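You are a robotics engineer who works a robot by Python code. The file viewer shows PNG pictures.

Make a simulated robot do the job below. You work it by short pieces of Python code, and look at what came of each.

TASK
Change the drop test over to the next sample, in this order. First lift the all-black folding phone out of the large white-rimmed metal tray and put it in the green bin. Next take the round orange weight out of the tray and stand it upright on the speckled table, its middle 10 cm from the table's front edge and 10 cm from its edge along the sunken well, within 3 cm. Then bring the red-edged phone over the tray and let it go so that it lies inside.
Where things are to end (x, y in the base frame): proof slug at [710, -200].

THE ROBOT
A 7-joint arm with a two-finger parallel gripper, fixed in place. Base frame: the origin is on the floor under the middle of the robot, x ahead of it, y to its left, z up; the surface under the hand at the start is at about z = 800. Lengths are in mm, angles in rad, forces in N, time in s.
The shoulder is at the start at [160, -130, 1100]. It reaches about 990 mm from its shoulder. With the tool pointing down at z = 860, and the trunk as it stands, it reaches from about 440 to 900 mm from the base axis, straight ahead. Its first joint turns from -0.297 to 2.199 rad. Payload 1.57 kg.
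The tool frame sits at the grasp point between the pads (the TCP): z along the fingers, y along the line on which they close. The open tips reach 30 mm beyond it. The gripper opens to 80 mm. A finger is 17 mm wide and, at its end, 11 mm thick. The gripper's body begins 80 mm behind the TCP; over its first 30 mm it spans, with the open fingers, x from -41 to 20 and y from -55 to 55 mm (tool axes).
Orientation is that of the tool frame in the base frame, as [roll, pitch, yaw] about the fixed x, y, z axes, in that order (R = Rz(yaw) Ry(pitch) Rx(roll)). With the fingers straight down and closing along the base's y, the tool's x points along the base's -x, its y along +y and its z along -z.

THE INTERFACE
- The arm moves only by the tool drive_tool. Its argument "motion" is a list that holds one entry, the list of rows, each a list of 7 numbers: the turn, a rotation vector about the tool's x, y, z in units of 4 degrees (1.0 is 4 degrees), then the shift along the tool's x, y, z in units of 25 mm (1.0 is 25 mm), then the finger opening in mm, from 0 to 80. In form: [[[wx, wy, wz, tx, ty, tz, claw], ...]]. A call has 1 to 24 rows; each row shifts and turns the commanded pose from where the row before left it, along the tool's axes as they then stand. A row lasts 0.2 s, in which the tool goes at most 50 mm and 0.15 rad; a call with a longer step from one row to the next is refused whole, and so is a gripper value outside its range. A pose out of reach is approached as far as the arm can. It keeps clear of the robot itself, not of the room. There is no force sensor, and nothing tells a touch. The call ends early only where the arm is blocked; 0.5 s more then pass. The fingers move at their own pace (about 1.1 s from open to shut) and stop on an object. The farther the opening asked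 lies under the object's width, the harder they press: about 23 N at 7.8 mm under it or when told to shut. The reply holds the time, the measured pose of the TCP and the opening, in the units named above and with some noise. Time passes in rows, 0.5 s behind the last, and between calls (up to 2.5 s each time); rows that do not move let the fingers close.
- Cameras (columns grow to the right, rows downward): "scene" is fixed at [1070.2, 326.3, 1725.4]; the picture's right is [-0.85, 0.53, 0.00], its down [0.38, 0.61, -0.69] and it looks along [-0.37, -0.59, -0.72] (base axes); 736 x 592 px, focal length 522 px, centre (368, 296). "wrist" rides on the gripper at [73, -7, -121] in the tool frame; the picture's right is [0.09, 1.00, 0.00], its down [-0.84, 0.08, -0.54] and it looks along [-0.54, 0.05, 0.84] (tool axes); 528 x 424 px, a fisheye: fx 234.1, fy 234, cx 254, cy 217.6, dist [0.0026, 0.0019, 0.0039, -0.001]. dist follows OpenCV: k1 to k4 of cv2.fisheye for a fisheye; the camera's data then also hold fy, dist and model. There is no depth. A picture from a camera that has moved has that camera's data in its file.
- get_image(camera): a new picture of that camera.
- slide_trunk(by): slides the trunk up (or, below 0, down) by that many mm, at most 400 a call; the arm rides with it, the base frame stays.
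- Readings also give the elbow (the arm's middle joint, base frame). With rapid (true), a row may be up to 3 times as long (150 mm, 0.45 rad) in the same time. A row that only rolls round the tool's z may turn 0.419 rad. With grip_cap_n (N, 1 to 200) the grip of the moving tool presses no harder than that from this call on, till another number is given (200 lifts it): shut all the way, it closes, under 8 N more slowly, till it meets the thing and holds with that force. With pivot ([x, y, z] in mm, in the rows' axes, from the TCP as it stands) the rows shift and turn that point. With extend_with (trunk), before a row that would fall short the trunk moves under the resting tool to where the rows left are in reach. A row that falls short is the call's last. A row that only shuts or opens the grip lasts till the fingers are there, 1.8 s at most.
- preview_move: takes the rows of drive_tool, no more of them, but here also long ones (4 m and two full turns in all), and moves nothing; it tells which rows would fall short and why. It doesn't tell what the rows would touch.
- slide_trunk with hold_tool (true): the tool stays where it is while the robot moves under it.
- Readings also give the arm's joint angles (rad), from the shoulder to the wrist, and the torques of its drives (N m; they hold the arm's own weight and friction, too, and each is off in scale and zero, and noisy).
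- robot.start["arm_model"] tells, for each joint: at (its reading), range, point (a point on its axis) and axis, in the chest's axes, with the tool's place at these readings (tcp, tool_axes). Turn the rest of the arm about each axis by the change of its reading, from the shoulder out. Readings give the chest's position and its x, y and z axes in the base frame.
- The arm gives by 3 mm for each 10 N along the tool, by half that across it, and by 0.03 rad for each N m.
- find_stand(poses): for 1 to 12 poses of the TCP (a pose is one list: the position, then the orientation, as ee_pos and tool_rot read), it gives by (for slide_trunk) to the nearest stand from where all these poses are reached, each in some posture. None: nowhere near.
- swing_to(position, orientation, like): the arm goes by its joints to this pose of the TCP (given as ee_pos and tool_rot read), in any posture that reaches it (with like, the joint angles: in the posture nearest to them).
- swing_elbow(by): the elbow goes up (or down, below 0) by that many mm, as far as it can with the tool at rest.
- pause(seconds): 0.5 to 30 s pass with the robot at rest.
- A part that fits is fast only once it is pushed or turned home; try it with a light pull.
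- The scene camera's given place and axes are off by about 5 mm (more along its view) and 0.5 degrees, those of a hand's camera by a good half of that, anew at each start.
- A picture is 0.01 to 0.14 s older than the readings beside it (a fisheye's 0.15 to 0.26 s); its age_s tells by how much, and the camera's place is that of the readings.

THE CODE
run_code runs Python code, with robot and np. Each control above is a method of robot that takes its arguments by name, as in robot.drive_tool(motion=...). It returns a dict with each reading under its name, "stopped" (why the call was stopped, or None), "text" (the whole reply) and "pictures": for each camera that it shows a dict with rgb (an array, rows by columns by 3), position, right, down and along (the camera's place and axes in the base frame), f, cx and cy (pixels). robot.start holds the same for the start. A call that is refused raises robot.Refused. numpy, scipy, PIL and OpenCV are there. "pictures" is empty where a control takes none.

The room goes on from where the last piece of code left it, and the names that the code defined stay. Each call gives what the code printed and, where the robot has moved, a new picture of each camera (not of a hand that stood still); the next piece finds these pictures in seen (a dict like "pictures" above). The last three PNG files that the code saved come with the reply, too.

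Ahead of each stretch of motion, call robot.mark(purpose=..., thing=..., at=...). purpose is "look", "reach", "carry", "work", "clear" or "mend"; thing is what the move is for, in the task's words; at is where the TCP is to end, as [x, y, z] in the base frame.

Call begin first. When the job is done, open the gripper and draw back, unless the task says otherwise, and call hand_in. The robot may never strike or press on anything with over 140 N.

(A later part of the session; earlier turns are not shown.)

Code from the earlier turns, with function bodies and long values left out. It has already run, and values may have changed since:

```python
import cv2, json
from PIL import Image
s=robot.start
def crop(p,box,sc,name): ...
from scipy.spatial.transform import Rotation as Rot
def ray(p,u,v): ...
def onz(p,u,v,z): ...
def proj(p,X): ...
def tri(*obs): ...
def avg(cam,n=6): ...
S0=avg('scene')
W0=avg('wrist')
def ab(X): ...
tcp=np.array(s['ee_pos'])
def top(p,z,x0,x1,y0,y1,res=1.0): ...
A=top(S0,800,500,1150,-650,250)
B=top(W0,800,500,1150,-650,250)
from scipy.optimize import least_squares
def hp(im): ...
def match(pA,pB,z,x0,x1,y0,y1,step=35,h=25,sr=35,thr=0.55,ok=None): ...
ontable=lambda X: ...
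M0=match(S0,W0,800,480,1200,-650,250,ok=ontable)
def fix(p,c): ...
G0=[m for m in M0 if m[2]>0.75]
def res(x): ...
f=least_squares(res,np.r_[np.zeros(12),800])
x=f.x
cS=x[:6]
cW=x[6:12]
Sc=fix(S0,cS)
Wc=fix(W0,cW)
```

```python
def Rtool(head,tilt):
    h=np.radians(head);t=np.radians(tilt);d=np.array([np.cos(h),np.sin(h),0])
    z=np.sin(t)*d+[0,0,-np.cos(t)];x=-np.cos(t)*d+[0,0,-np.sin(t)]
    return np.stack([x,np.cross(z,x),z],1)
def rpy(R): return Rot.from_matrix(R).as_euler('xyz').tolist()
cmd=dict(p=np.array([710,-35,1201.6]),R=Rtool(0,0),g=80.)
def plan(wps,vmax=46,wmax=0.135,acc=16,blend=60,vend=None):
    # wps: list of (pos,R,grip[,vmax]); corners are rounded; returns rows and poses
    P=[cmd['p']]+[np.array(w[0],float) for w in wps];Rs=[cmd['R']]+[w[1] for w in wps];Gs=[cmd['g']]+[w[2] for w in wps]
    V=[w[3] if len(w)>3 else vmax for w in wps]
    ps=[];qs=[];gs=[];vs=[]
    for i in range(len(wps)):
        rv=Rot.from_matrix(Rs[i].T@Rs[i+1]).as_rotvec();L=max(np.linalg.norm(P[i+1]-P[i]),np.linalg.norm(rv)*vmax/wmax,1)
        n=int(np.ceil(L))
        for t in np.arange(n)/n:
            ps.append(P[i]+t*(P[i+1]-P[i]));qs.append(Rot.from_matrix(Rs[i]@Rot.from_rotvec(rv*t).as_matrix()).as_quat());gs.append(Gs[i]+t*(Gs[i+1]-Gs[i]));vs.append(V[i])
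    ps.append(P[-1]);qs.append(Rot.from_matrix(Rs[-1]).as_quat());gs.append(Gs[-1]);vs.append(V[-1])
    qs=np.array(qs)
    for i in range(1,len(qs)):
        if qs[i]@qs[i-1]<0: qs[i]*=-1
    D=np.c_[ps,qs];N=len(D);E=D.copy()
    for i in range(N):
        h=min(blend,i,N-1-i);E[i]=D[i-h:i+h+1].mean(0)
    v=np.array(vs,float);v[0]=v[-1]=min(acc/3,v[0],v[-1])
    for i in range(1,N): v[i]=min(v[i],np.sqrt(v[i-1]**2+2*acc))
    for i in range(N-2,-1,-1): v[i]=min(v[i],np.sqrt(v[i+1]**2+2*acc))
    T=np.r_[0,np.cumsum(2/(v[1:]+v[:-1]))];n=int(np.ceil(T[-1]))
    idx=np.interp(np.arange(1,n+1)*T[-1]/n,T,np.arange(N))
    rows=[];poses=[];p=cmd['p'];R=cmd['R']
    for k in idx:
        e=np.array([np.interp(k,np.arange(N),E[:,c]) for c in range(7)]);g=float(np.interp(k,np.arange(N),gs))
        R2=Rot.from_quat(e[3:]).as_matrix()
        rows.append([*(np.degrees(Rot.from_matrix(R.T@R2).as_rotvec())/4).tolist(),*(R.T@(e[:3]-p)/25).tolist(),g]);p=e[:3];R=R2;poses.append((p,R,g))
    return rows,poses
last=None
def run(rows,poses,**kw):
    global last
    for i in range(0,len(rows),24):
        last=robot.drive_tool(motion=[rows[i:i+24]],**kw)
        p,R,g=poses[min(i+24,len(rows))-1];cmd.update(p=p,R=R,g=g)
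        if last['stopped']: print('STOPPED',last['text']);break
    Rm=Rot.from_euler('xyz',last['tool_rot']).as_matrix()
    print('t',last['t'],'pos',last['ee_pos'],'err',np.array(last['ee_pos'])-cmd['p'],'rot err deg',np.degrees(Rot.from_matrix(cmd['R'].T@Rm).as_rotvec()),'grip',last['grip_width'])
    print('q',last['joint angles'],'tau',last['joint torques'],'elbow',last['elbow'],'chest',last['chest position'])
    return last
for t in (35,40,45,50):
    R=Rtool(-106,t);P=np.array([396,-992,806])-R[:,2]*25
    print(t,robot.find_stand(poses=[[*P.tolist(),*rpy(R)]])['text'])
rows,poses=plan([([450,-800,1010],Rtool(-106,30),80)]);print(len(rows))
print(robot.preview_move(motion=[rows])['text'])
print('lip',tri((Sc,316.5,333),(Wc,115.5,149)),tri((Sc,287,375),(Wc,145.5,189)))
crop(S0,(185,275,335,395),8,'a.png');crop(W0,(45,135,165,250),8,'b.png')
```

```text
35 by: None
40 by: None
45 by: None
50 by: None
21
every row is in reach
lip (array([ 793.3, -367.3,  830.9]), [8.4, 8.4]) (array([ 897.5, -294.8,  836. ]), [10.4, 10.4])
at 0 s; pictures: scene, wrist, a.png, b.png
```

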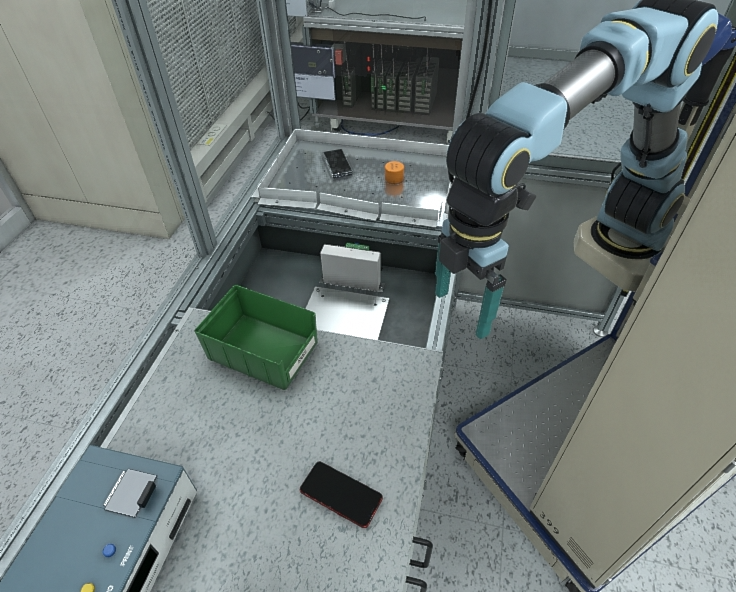

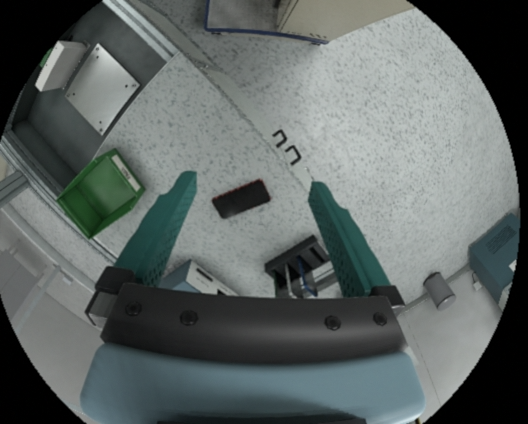

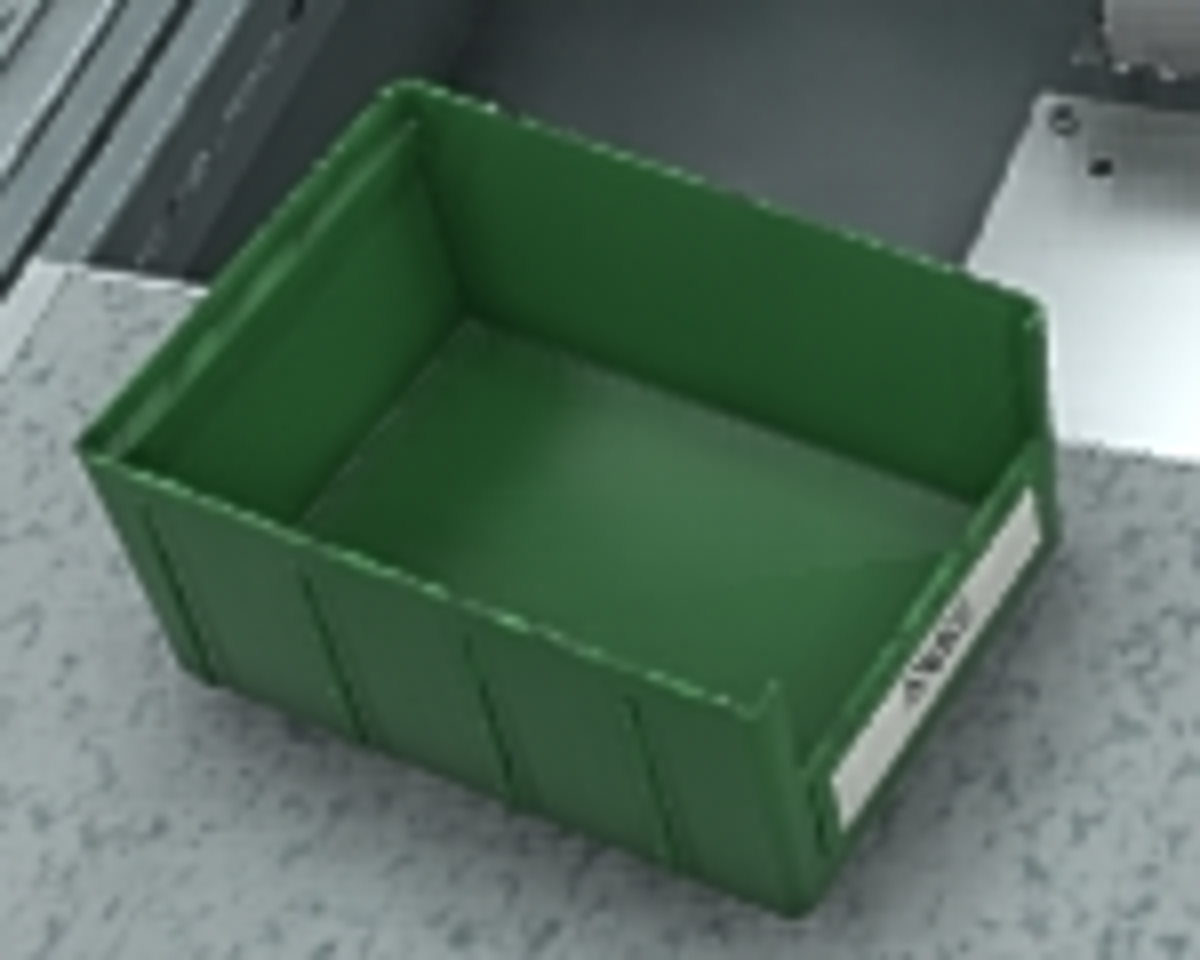

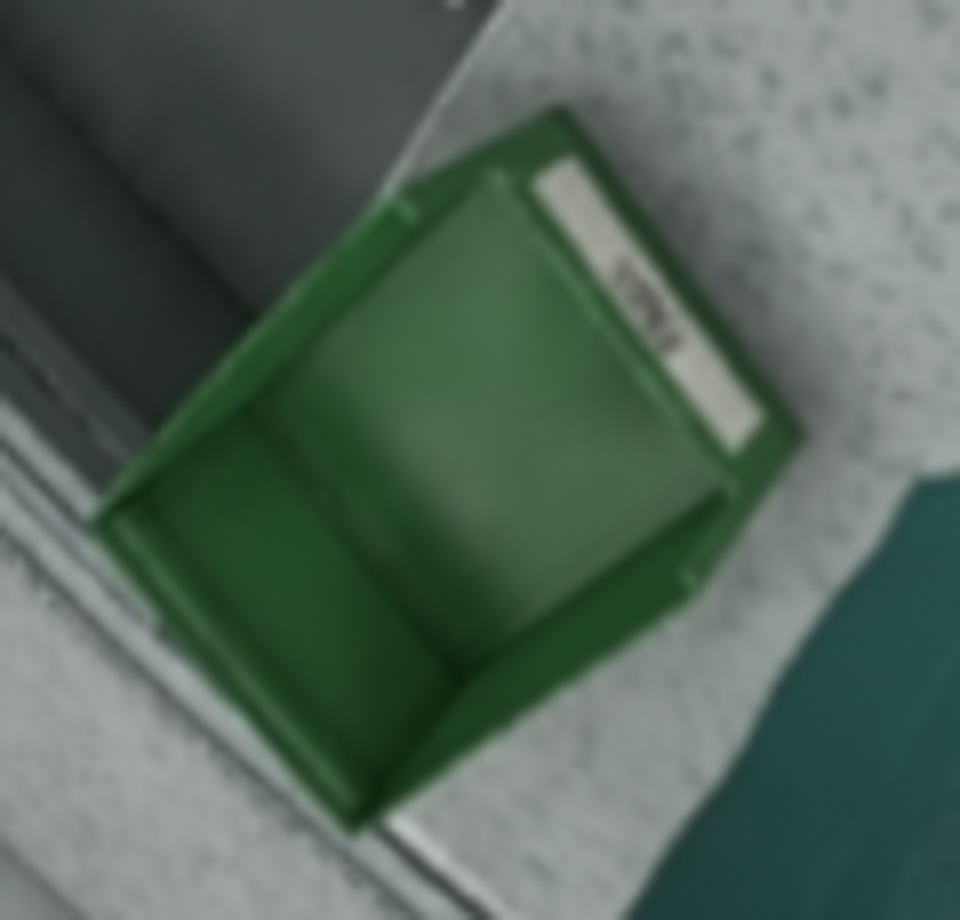

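```python
def onerow(P,R,g=80,p0=None,R0=None):
    p0=cmd['p'] if p0 is None else p0;R0=cmd['R'] if R0 is None else R0
    return [*(np.degrees(Rot.from_matrix(R0.T@R).as_rotvec())/4).tolist(),*(R0.T@(np.array(P)-p0)/25).tolist(),g]
P1=np.array([450,-800,1010.]);R1=Rtool(-106,30)
for z,xy in((800,(396,-992)),(830,(418,-949))):
  for t in (30,40,50,60):
    R=Rtool(-106,t);P=np.array([*xy,z+6])-R[:,2]*25
    w=P-225*R[:,2]-[160,-130,1100]
    print(z,t,np.linalg.norm(w[:2]).round(),np.linalg.norm(w).round(),robot.find_stand(poses=[[*P.tolist(),*rpy(R)]])['text'],'|',robot.preview_move(motion=[[onerow(P1,R1),onerow(P,R,80,P1,R1)]])['text'])
print('lip',tri((Sc,314.5,329.5),(Wc,107,157)),tri((Sc,285,371),(Wc,136,196)))
print('bin foot',onz(Sc,284.5,389.5,798),onz(Sc,208.5,359,798),onz(Wc,115,148,798),onz(Wc,145.5,189,798))
print('bin floor back',tri((Sc,243,314),(Wc,76,186)),onz(Wc,102,218.5,801))
```

```text
800 30 790.0 793.0 by: None | would fall short: row 2 (row 2: the arm is stretched; short by 46.0 mm and 0.0 rad; no clear posture reaches the last pose from here; with extend_with the robot looks for a place from which the rows are in reach)
800 40 761.0 768.0 by: None | would fall short: row 2 (row 2: the arm is stretched; short by 8.0 mm and 0.0 rad; the last pose is in reach with the trunk moved by -50.0 mm; with extend_with the robot looks for a place from which the rows are in reach)
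800 50 737.0 749.0 by: None | every row is in reach
800 60 718.0 737.0 by: -100.0 | every row is in reach
830 30 758.0 759.0 by: None | every row is in reach
830 40 730.0 734.0 by: None | every row is in reach
830 50 707.0 714.0 by: -100.0 | every row is in reach
830 60 689.0 702.0 by: -100.0 | every row is in reach
lip (array([ 801. , -367.3,  858.6]), [0.0, 0.0]) (array([ 902.1, -303. ,  856.8]), [0.5, 0.5])
bin foot [ 912.  -303.2  798. ] [1020.5 -466.   798. ] [ 797.8 -379.9  798. ] [ 912.1 -302.5  798. ]
bin floor back (array([ 906.3, -539.2,  809.3]), [0.1, 0.1]) [1020.1 -474.4  801. ]
at 0 s; pictures: scene, wrist
```

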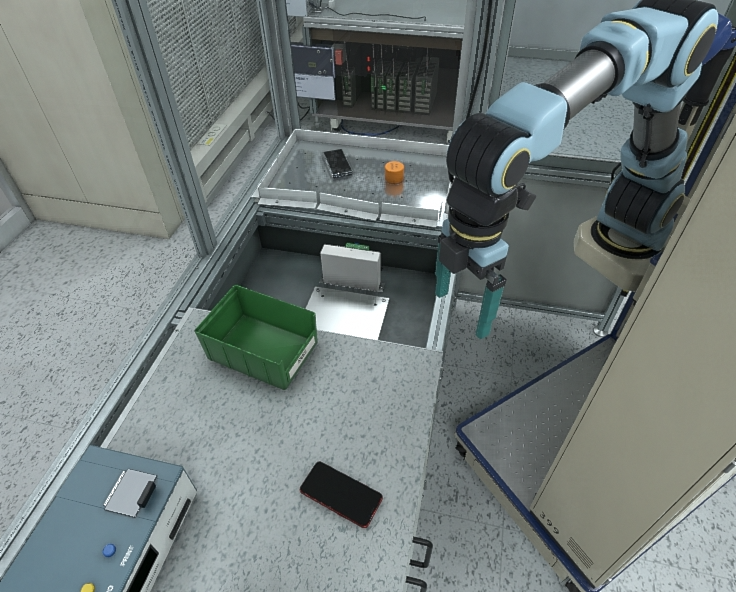

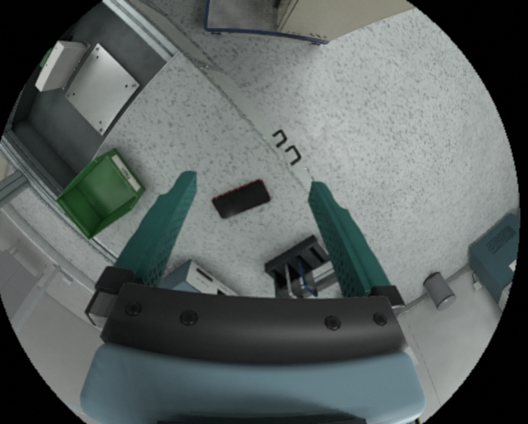

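```python
robot.mark(purpose='reach',thing='all-black folding phone',at=[450,-800,1000])
rows,poses=plan([([450,-800,1000],Rtool(-106,30),80)])
run(rows,poses)
S1=avg('scene',4);W1=avg('wrist',6)
crop(W1,(0,0,528,424),2,'a.png')
```

```text
t 5.2 pos [448.2, -803.5, 1004.1] err [-1.8 -3.5  4.1] rot err deg [-0.  -0.  -0.3] grip 79.9
q [0.775, 0.873, -0.504, 1.286, 0.017, 0.667, 0.791] tau [1.42, -27.21, -3.94, -8.24, -0.03, -0.39, -0.18] elbow [382.6, -373.3, 1331.3] chest [159.9, 0.1, 1100.6]
at 5 s; pictures: scene, wrist, a.png
```

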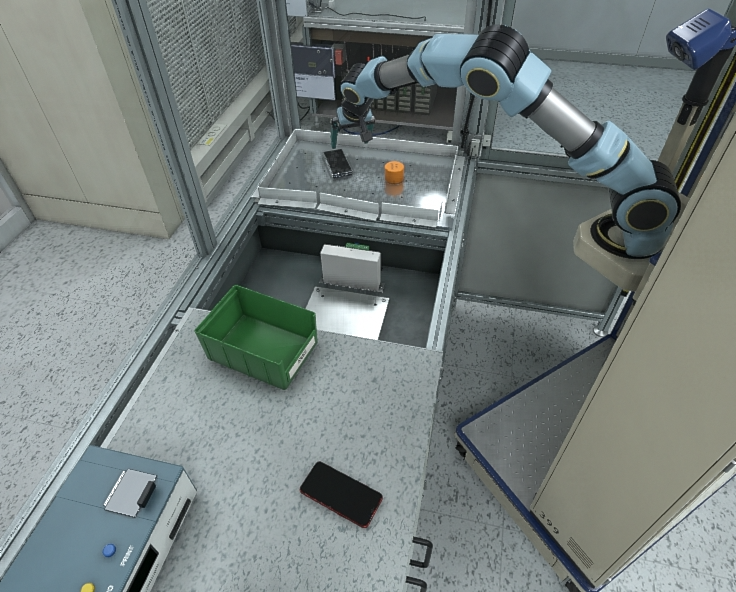

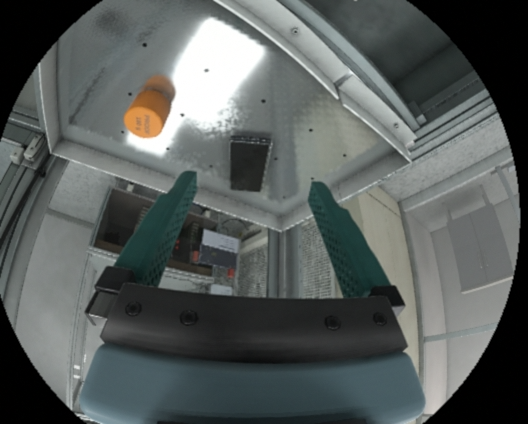

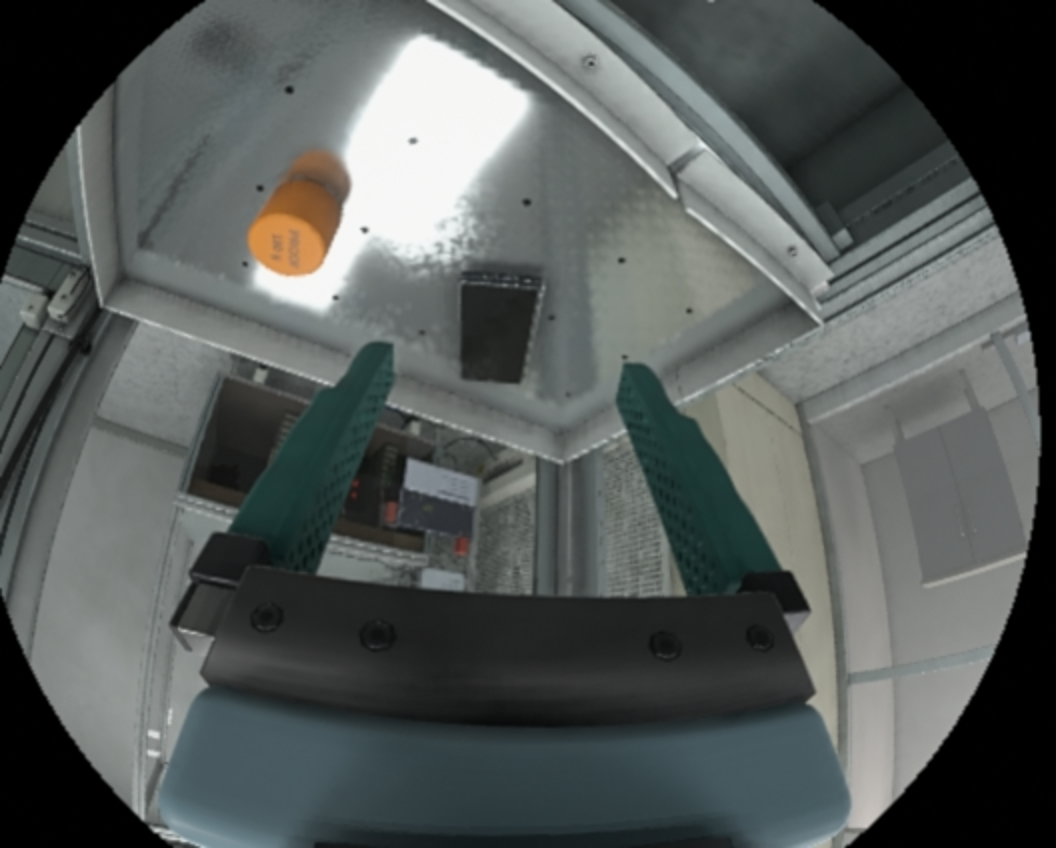

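```python
r=robot.get_image(camera='wrist');print(r['text'])
print(W1['position'])
crop(S1,(250,120,470,230),6,'a.png')
crop(W1,(110,20,410,240),4,'b.png')
Sc1=fix(S1,cS);Wc1=fix(W1,cW)
for n,a,b in [('screwL',(276.5,201.5),(396,125)),('screwM',(345.5,210.5),(295,31)),('rimBL',(295.5,129.5),(281,230.5)),('rimBR',(457,146),(50.5,153)),('rimFL',(259,188),(410.5,161.5)),('slugtop',(394.3,165.8),(143.5,122)),('gap',(316,191),(338,98))]:
    print(n,tri((Sc1,*a),(Wc1,*b)))
```

```text
taken
[ 475.  -682.8 1070.4]
screwL (array([ 643.9, -927.5,  791.5]), [1.2, 1.2])
screwM (array([ 490.5, -777.5,  789.3]), [0.1, 0.1])
rimBL (array([  430.5, -1219.7,   830.4]), [3.2, 3.2])
rimBR (array([  34. , -836.5,  827.8]), [2.8, 2.8])
rimFL (array([ 674.5, -975.5,  825.6]), [3.0, 3.0])
slugtop (array([ 274. , -845.6,  828.6]), [0.2, 0.2])
gap (array([ 537.3, -860.9,  823.4]), [4.2, 4.2])
at 5 s; pictures: a.png, b.png
```

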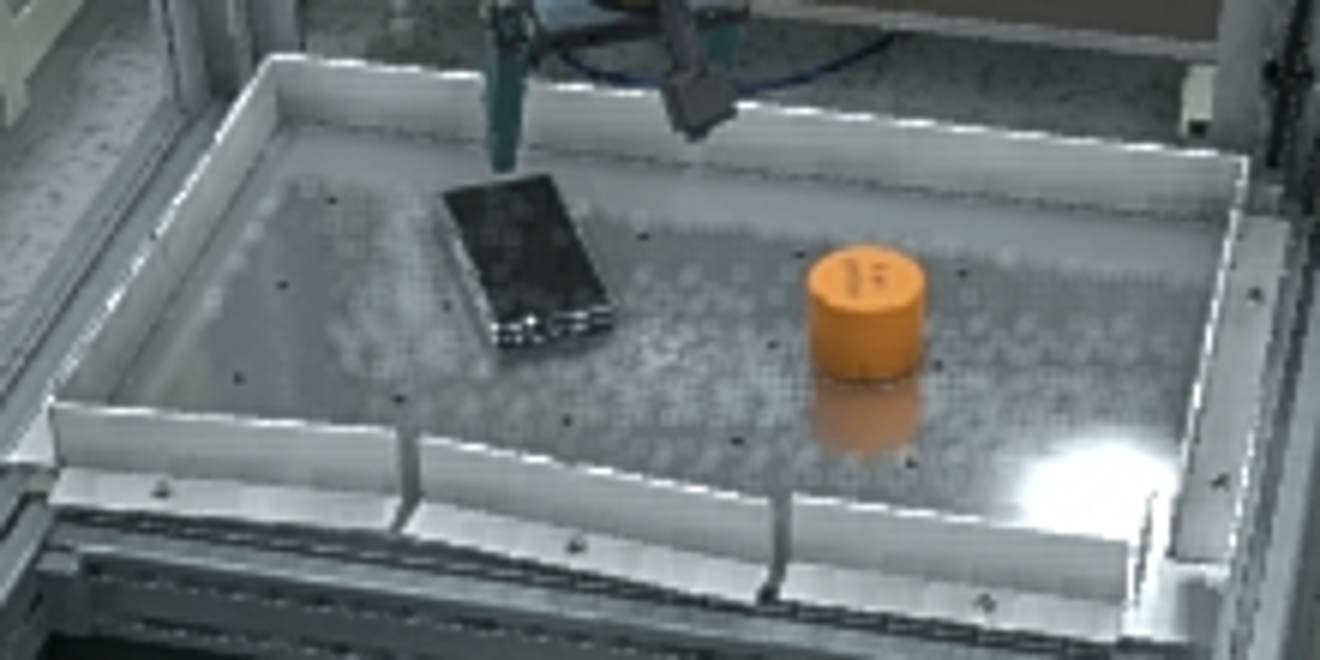

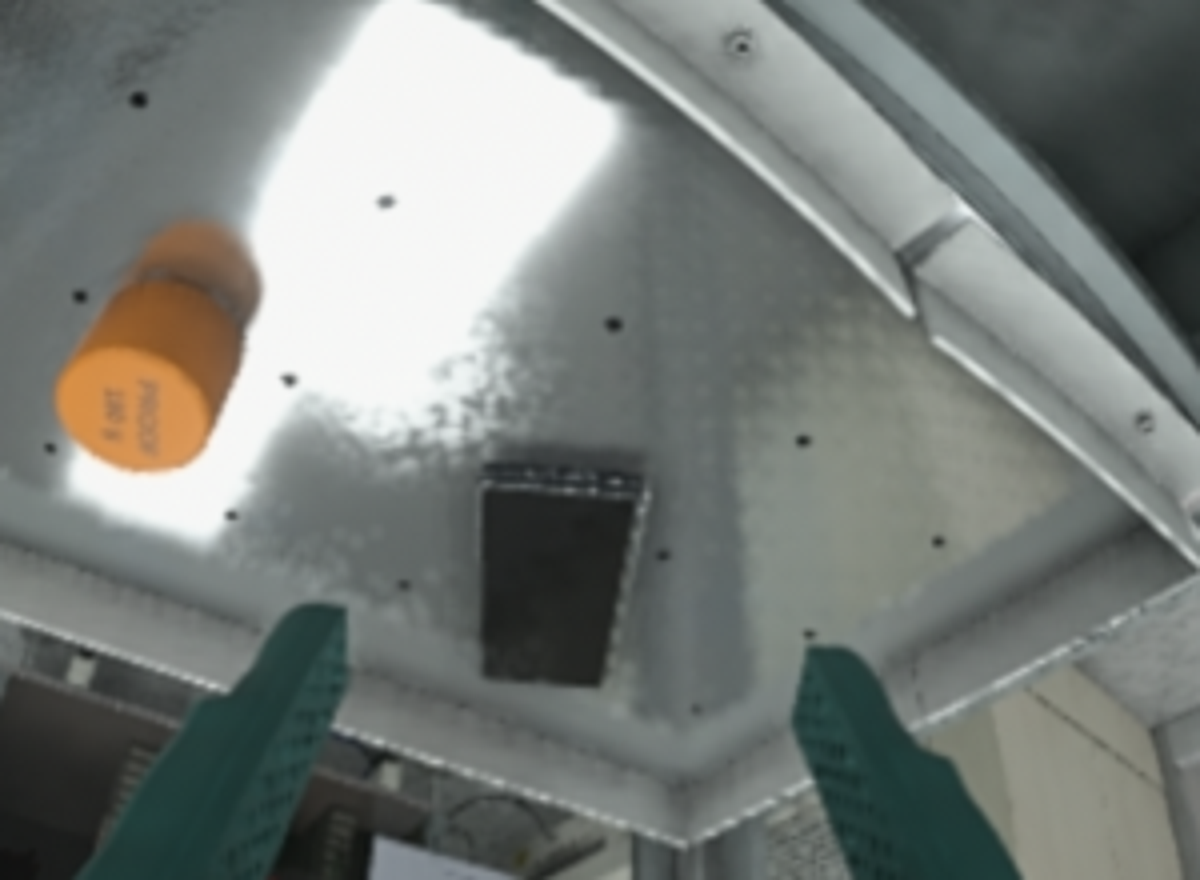

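```python
def px(X,Y,x0,y0,sc): return np.array([x0+X/sc-0.5,y0+Y/sc-0.5])
def blob(p,uv,r=3):
    g=cv2.cvtColor(p['rgb'],cv2.COLOR_RGB2GRAY).astype(float);u,v=np.round(uv).astype(int)
    w=g[v-r:v+r+1,u-r:u+r+1];d=np.clip(np.median(w)-w,0,None);d=np.clip(d-0.3*d.max(),0,None);yy,xx=np.mgrid[-r:r+1,-r:r+1]
    q=np.array([u+(d*xx).sum()/d.sum(),v+(d*yy).sum()/d.sum()])
    return q if np.linalg.norm(q-uv)<0.8 else uv
dots=[((911,464),(139,100)),((738,441),(386,202)),((567,421),(614,325)),((399,399),(803,440)),((239,378),(938,542)),((939,366),(80,297)),((773,344),(289,380)),((447,305),(662,555)),((282,285),(809,634)),((962,273),(50,448)),((800,255),(231,515)),((643,237),(404,584)),((333,201),(696,709))]
DS=[blob(S1,px(*a,250,120,6),2) for a,b in dots];DW=[blob(W1,px(*b,110,20,4)) for a,b in dots]
tcp1=np.array(last['ee_pos']);Rm1=Rot.from_euler('xyz',last['tool_rot']).as_matrix()
def res(x):
    Sx=fix(S0,x[:6]);Wx=fix(W0,x[6:12]);W1x=fix(W1,x[6:12]);z=x[12];r=[]
    for m in G0: r+=list((onz(Sx,*m[3],z)-onz(Wx,*m[4],z))[:2]/0.5)
    for a,b in zip(DS,DW): r+=list((proj(Sx,onz(W1x,*b,x[13]))[0]-a)/0.3)
    r+=list((proj(Sx,tcp+[0,-45.5,-30])[0]-[441.3,293.5])/1.2)+list((proj(Sx,tcp+[0,45.5,-30])[0]-[482,334.5])/1.2)
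    r+=list((proj(Sx,tcp1+Rm1@[0,45.5,30])[0]-px(503,168,250,120,6))/1.)
    r+=list(x[:3]/5)+list(x[3:6]/.5)+list(x[6:9]/2.7)+list(x[9:12]/.28)+[(z-800)/5]
    return np.array(r)
f=least_squares(res,np.r_[cS,cW,800,785]);x=f.x
print(np.round(x,2).tolist(),np.round(f.fun[-45:],1),f.cost,np.sqrt(np.diag(np.linalg.inv(f.jac.T@f.jac))))
cS=x[:6];cW=x[6:12];zT=x[13]
Sc=fix(S0,cS);Wc=fix(W0,cW);Wc1=fix(W1,cW)
for b in DW: print(onz(Wc1,*b,zT))
crop(W1,(215,120,290,205),12,'a.png')
```

```text
[-6.71, -4.0, -2.1, -0.27, -0.66, 0.62, -1.23, 2.85, 1.6, -0.13, 0.23, 0.17, 797.03, 790.68] [-0.6 -1.3  0.   0.5  0.4 -0.7 -0.2  0.5  0.  -0.6  0.5  0.3 -0.1  0.2
  0.3  0.9  0.1  0.9  0.1  0.3  0.4  0.3 -0.2 -0.5 -0.5 -0.7 -0.6  0.7
 -0.9  0.1 -0.4 -1.5 -1.3 -0.8 -0.4 -0.5 -1.3  1.2 -0.5  1.1  0.6 -0.5
  0.8  0.6 -0.6] 13.393601121058628 [2.  1.8 3.7 0.1 0.1 0.1 1.2 1.7 1.2 0.1 0.1 0.1 2.7 1.8]
[ 310.9 -747.9  790.7]
[ 374.6 -810.1  790.7]
[ 437.6 -874.2  790.7]
[ 502.3 -937.6  790.7]
[  563.8 -1001.7   790.7]
[ 250.1 -810.5  790.7]
[ 312.7 -873.8  790.7]
[  438.9 -1000.7   790.7]
[  505.2 -1066.7   790.7]
[ 189.4 -874.8  790.7]
[ 253.1 -938.3  790.7]
[  315.5 -1002.6   790.7]
[  443.  -1131.6   790.7]
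at 5 s; pictures: a.png
```

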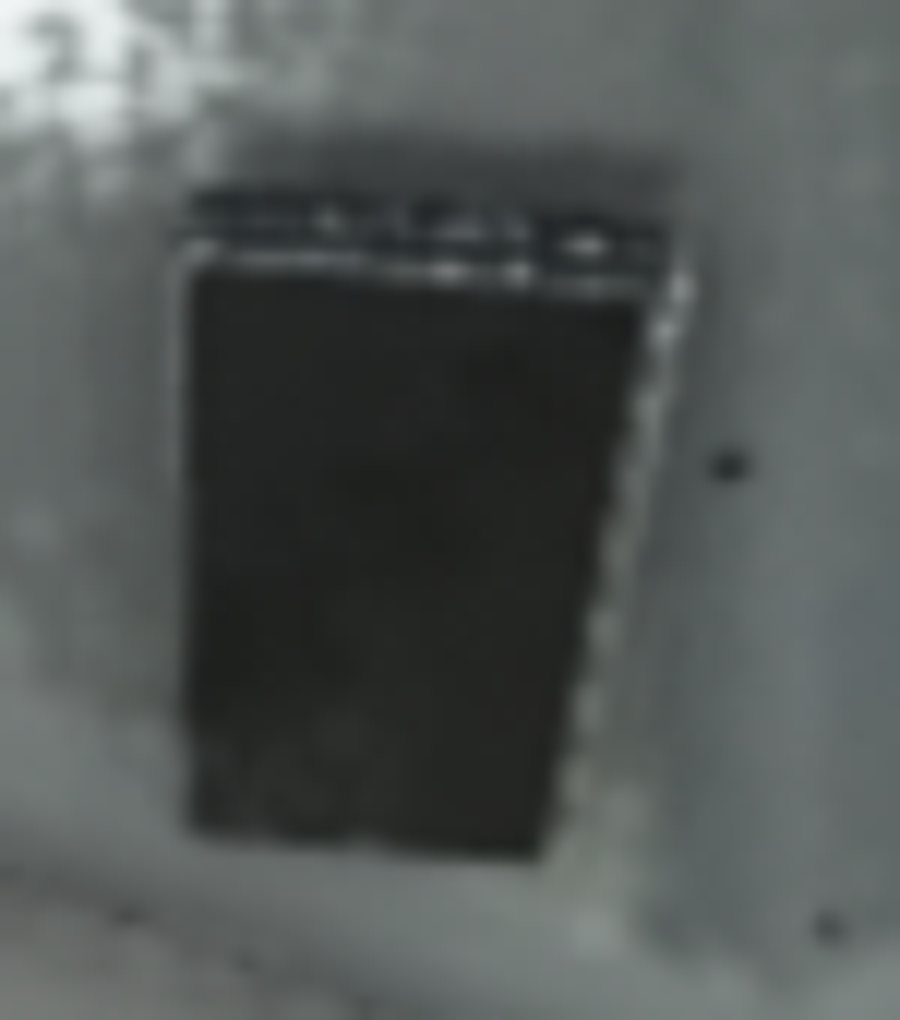

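```python
b1=onz(Wc1,*px(190,190,215,120,12),zT);b2=onz(Wc1,*px(675,222,215,120,12),zT);print('bottom near',b1,b2)
for h in(12,14,16):
    c=[onz(Wc1,*px(*q,215,120,12),zT+h) for q in[(180,255),(660,292),(545,860),(183,835)]]
    print(h,c,np.linalg.norm(c[0]-c[1]),np.linalg.norm(c[2]-c[3]),np.linalg.norm(c[0]-c[3]),np.degrees(np.arctan2(*(c[3]-c[0])[1::-1])),np.degrees(np.arctan2(*(c[2]-c[1])[1::-1])),np.mean(c,0))
print('hinge',onz(Wc1,*px(692,285,215,120,12),zT+9))
Image.fromarray(np.hstack([top(Wc1,zT+14,300,500,-1100,-900,0.3),top(Sc,zT+14,300,500,-1100,-900,0.3)])).save('a.png')
Image.fromarray(np.hstack([top(Wc1,zT+45,180,380,-930,-730,0.3),top(Sc,zT+45,180,380,-930,-730,0.3)])).save('b.png')
print(tri((Sc,*px(866,279,250,120,6)),(Wc1,*px(134,409,110,20,4))))
```

```text
bottom near [ 374.3 -933.   790.7] [ 437.9 -949.2  790.7]
12 [array([ 374. , -933.8,  802.7]), array([ 435.7, -950.6,  802.7]), array([  397.1, -1084.7,   802.7]), array([  336.3, -1068.7,   802.7])] 63.92415866045336 62.86785524210959 140.0313310764192 -105.62450323299001 -106.0600311446933 [  385.8 -1009.5   802.7]
14 [array([ 374.8, -932. ,  804.7]), array([ 436. , -948.6,  804.7]), array([  397.7, -1081.8,   804.7]), array([  337.3, -1065.8,   804.7])] 63.449910867846526 62.40144407301059 138.99245076809135 -105.62450323299 -106.06003114469326 [  386.4 -1007.1   804.7]
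16 [array([ 375.5, -930.1,  806.7]), array([ 436.3, -946.7,  806.7]), array([  398.2, -1078.8,   806.7]), array([  338.3, -1063. ,   806.7])] 62.97566307523968 61.93503290391153 137.953570459763 -105.62450323299002 -106.06003114469327 [  387.1 -1004.6   806.7]
hinge [ 439.7 -952.8  799.7]
(array([ 279. , -838.1,  837.3]), [0.8, 0.8])
at 5 s; pictures: a.png, b.png
```

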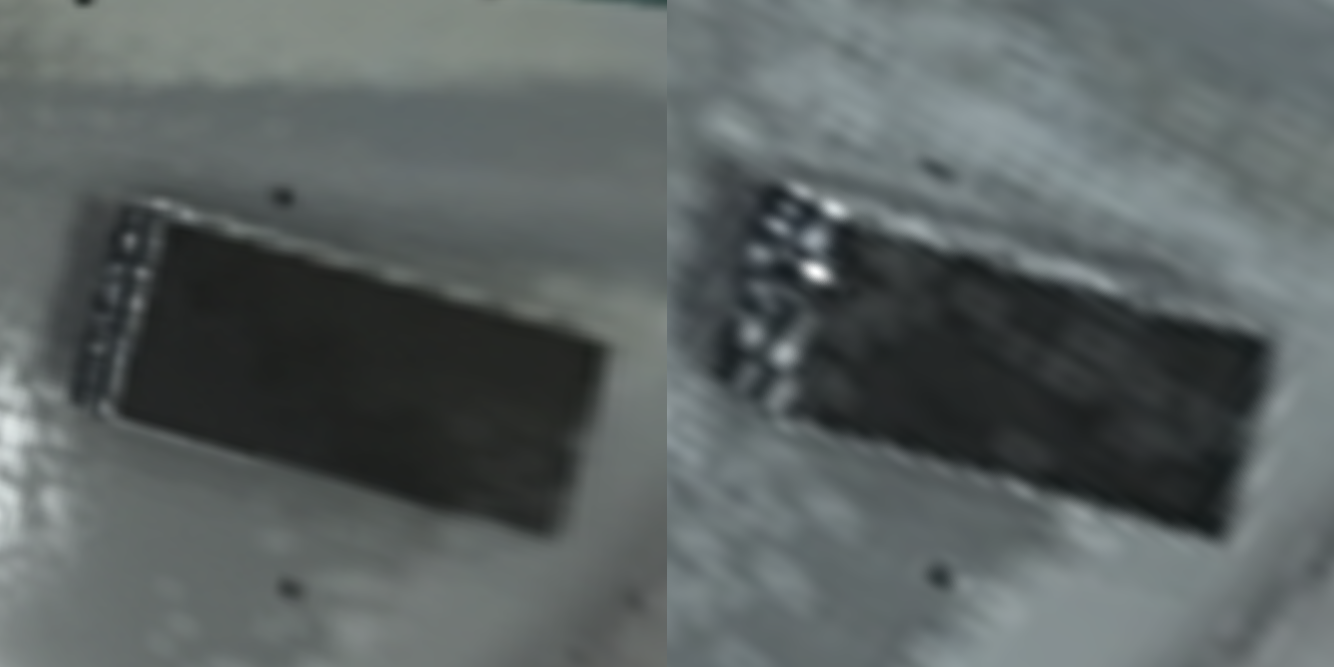

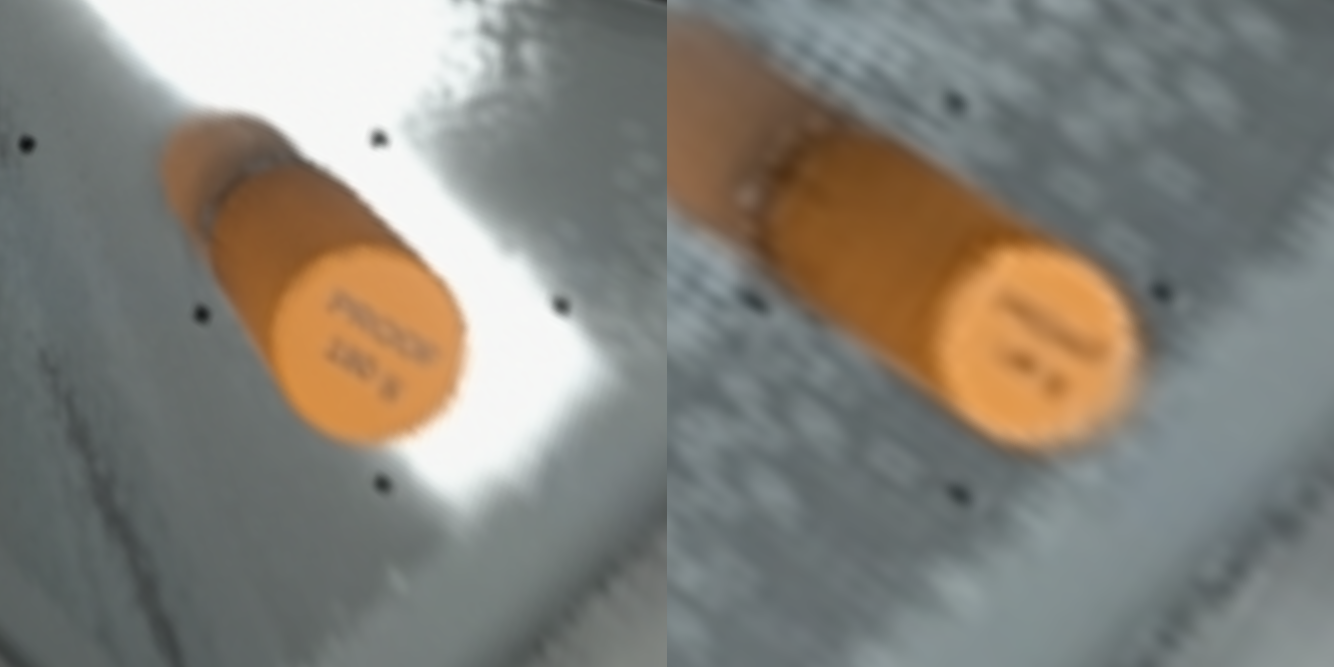

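```python
def toolfromcam(p):
    B=np.stack([p['right'],p['down'],p['along']],1);u_,_,v_=np.linalg.svd(B);B=u_@v_
    R=B@Bt.T; return np.array(p['position'])-R@ct,R
R00=Rot.from_euler('xyz',s['tool_rot']).as_matrix()
B=np.stack([W0['right'],W0['down'],W0['along']],1);Bt=R00.T@B;ct=R00.T@(W0['position']-tcp);print(ct,np.round(Bt,3).tolist())
for i in range(4):
    r=robot.get_image(camera='wrist');p=r['pictures']['wrist'];P,R=toolfromcam(p);print(p['position'],P,np.degrees(Rot.from_matrix(cmd['R'].T@R).as_rotvec()),[k for k in r])
print(last['text'])
hd=-105.8;d=np.array([np.cos(np.radians(hd)),np.sin(np.radians(hd)),0])
Rg=Rtool(hd,45);tip=np.array([387.6,-1010,zT+7.5])-d*9;Pg=tip-30*Rg[:,2];print(Pg,np.linalg.norm(Pg-225*Rg[:,2]-[160,-130,990]))
```

```text
[  75.3   -6.4 -122.3] [[0.094, -0.838, -0.537], [0.996, 0.078, 0.051], [-0.0, -0.54, 0.842]]
[ 475.  -682.8 1070.4] [ 446.9 -806.5 1002.8] [-0.2 -0.3 -0.2] ['stopped', 'text', 'taken', 'pictures']
[ 475.  -682.8 1070.4] [ 446.9 -806.5 1002.8] [-0.2 -0.3 -0.2] ['stopped', 'text', 'taken', 'pictures']
[ 475.  -682.8 1070.4] [ 446.9 -806.5 1002.8] [-0.2 -0.3 -0.2] ['stopped', 'text', 'taken', 'pictures']
[ 475.  -682.8 1070.4] [ 446.9 -806.5 1002.8] [-0.2 -0.3 -0.2] ['stopped', 'text', 'taken', 'pictures']
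t: 5.2
ee_pos: [448.2, -803.5, 1004.1]
tool_rot: [-3.139, 0.524, 1.298]
grip_width: 79.9
joint angles: [0.775, 0.873, -0.504, 1.286, 0.017, 0.667, 0.791]
joint torques: [1.42, -27.21, -3.94, -8.24, -0.03, -0.39, -0.18]
elbow: [382.6, -373.3, 1331.3]
joints allow a turn about the tool's z of: [2.793, -4.363]
trunk travel left (down, up): [-675.0, 115.0]
chest position: [159.9, 0.1, 1100.6]
chest axes: [[1.0, -0.0001, -0.0004], [0.0001, 1.0, 0.0005], [0.0004, -0.0005, 1.0]]
[ 395.8 -980.9  819.4] 751.688806035859
at 5 s; pictures: none, as the robot has not moved
```

```python
cmd['p']=np.array([447.8,-803.6,1003.])
rows,poses=plan([(Pg+[0,0,150],Rg,80)]);print(len(rows),robot.preview_move(motion=[rows])['text'])
robot.mark(purpose='reach',thing='all-black folding phone',at=Pg.round().tolist())
run(rows,poses)
W2=robot.get_image(camera='wrist')['pictures']['wrist']
last=robot.slide_trunk(by=-110);print(last['text']);cmd['p']=cmd['p']-[0,0,110]
W3=avg('wrist',6);S3=avg('scene',3)
crop(W3,(130,110,390,320),5,'a.png')
```

```text
7 every row is in reach
t 7.0 pos [395.9, -978.6, 966.1] err [ 0.1  2.3 -3.3] rot err deg [ 0.2  0.3 -0.1] grip 79.9
q [1.04, 1.295, -0.562, 0.595, 0.003, 0.696, 0.806] tau [0.2, -32.91, -3.63, -8.3, -0.12, -0.67, -0.08] elbow [338.4, -482.9, 1178.9] chest [159.9, -0.1, 1100.6]
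t: 9.2
ee_pos: [397.2, -976.9, 856.3]
tool_rot: [-3.138, 0.782, 1.296]
grip_width: 79.9
joint angles: [1.045, 1.293, -0.541, 0.595, -0.024, 0.695, 0.817]
joint torques: [0.87, -32.11, -3.61, -8.46, -0.09, -0.68, -0.08]
elbow: [341.8, -483.0, 1071.1]
trunk travel left (down, up): [-565.0, 225.0]
chest position: [160.1, -1.6, 991.0]
chest axes: [[1.0, 0.0, -0.0004], [0.0, 1.0, 0.0007], [0.0004, -0.0007, 1.0]]
at 9 s; pictures: scene, wrist, a.png
```

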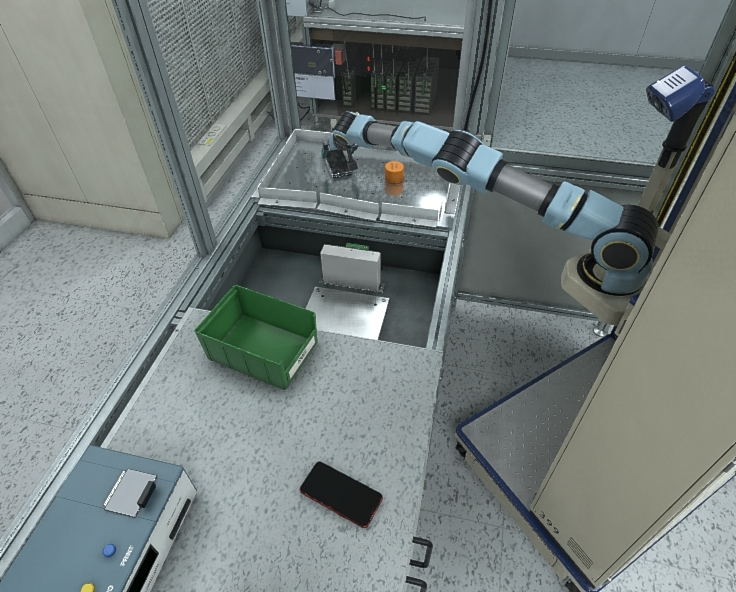

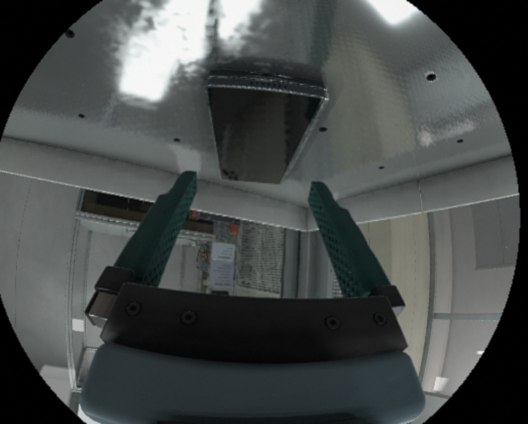

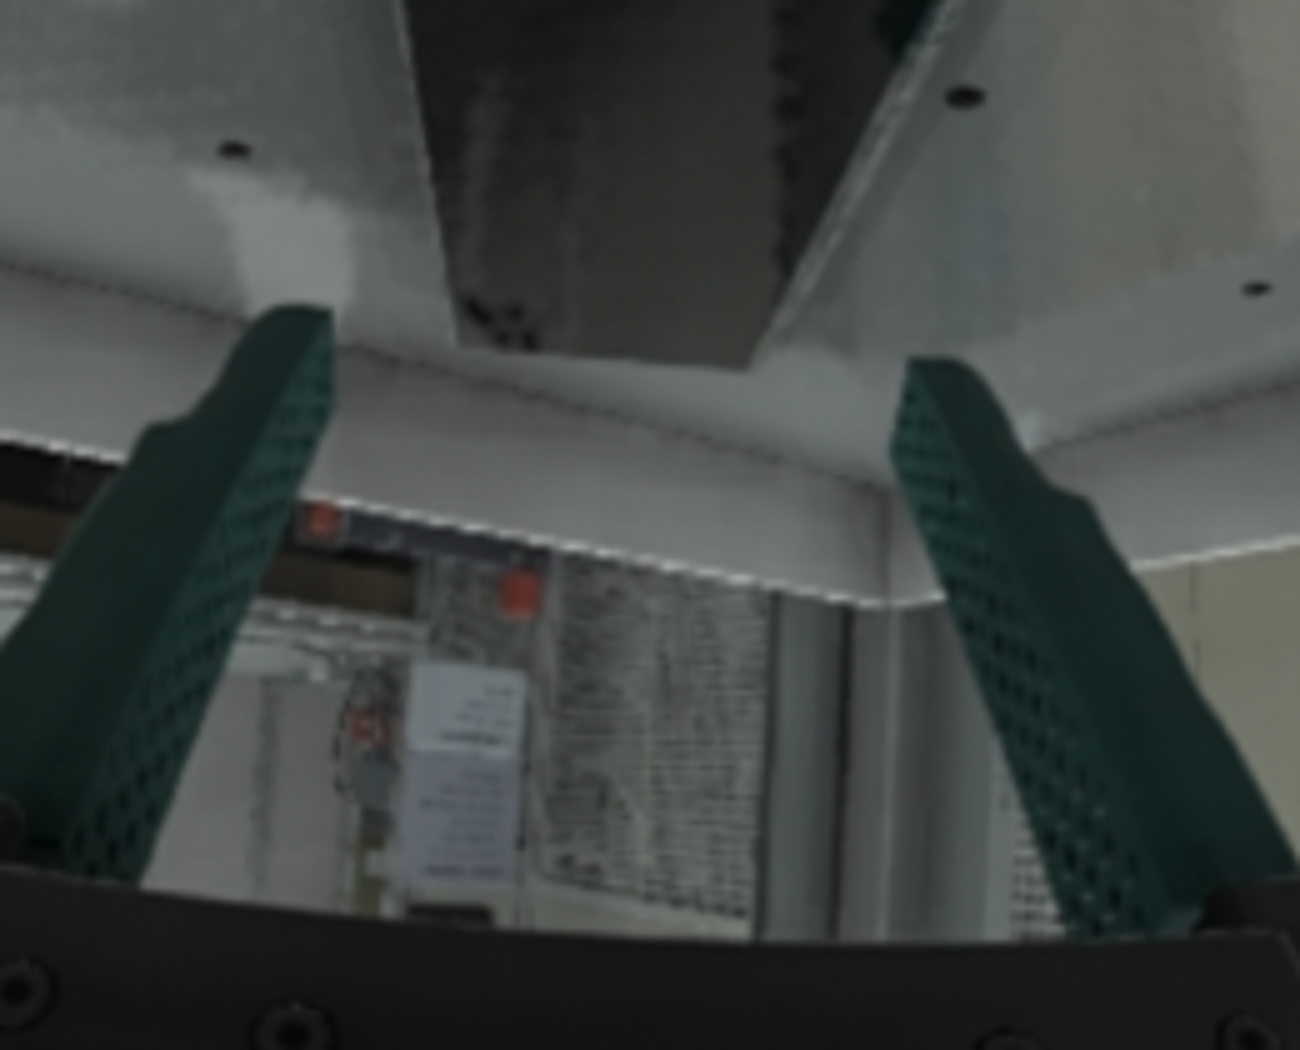

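```python
cmd['p']=np.array([398,-977.3,856.4])
print(toolfromcam(W3)[0],toolfromcam(W2)[0])
crop(W3,(190,55,350,200),8,'a.png')
Image.fromarray(np.clip(W3['rgb'].astype(float)*1.8,0,255).astype(np.uint8)).crop((165,160,345,230)).resize((1440,560),Image.BICUBIC).save('b.png')
crop(W2,(0,0,528,424),2,'c.png')
Xd=np.array([onz(Wc1,*b,zT) for b in DW])
for Wk in(W2,W3): print(proj(fix(Wk,cW),Xd).tolist())
# camera in tool frame
WT=dict(W0);WT['position']=np.array([73,-7,-121.]);WT['right'],WT['down'],WT['along']=Bt.T
for c in(np.zeros(6),cW): print(proj(fix(WT,c),[[7,-40,30],[-7,-40,30],[7,40,30],[-7,40,30]]))
print([px(*q,130,110,5) for q in[(332,310),(333,405),(908,360),(892,450)]])
```

```text
[ 394.6 -981.2  858.4] [ 393.7 -979.8  967.7]
[[69.92594493297659, -144.51032002759794], [185.67487559595622, -130.74496072765115], [300.96186891975753, -73.70759072056191], [382.34286917956115, -1.6041416557519312], [423.9979430960215, 58.44822032423602], [53.188632823188215, -49.59820873053795], [142.70171471017517, -34.270485884225565], [312.68778528198555, 47.830812553610826], [365.4519680003613, 91.06438385042566], [55.12079655976822, 23.48645550628322], [126.26621814666512, 37.594984915144465], [200.16935735908143, 62.23483236292236], [316.0086130745681, 119.50644842199634]]
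[[-67.13529909262462, -99.70180627747536], [91.18108072039763, -134.1556158191025], [320.6543192570428, -43.174924737853615], [429.4559971945652, 79.12632866193502], [458.2102213169321, 142.22977911558814], [-39.723130875841946, 27.33863101966938], [70.32061318071669, 36.540303326626656], [321.3954875304296, 130.51890718114302], [379.99457545099335, 168.31285841569584], [-0.8426307381089941, 102.54901661634824], [82.03541867885662, 117.15358363095883], [177.14384762502561, 141.17753201235934], [318.67663823621297, 188.0801511102127]]
[[198.7 177. ]
 [199.  194.5]
 [310.1 186.6]
 [306.3 203.3]]
[[198.9 172.2]
 [199.2 190. ]
 [311.1 181.7]
 [307.3 198.7]]
[array([195.9, 171.5]), array([196.1, 190.5]), array([311.1, 181.5]), array([307.9, 199.5])]
at 9 s; pictures: a.png, b.png, c.png
```

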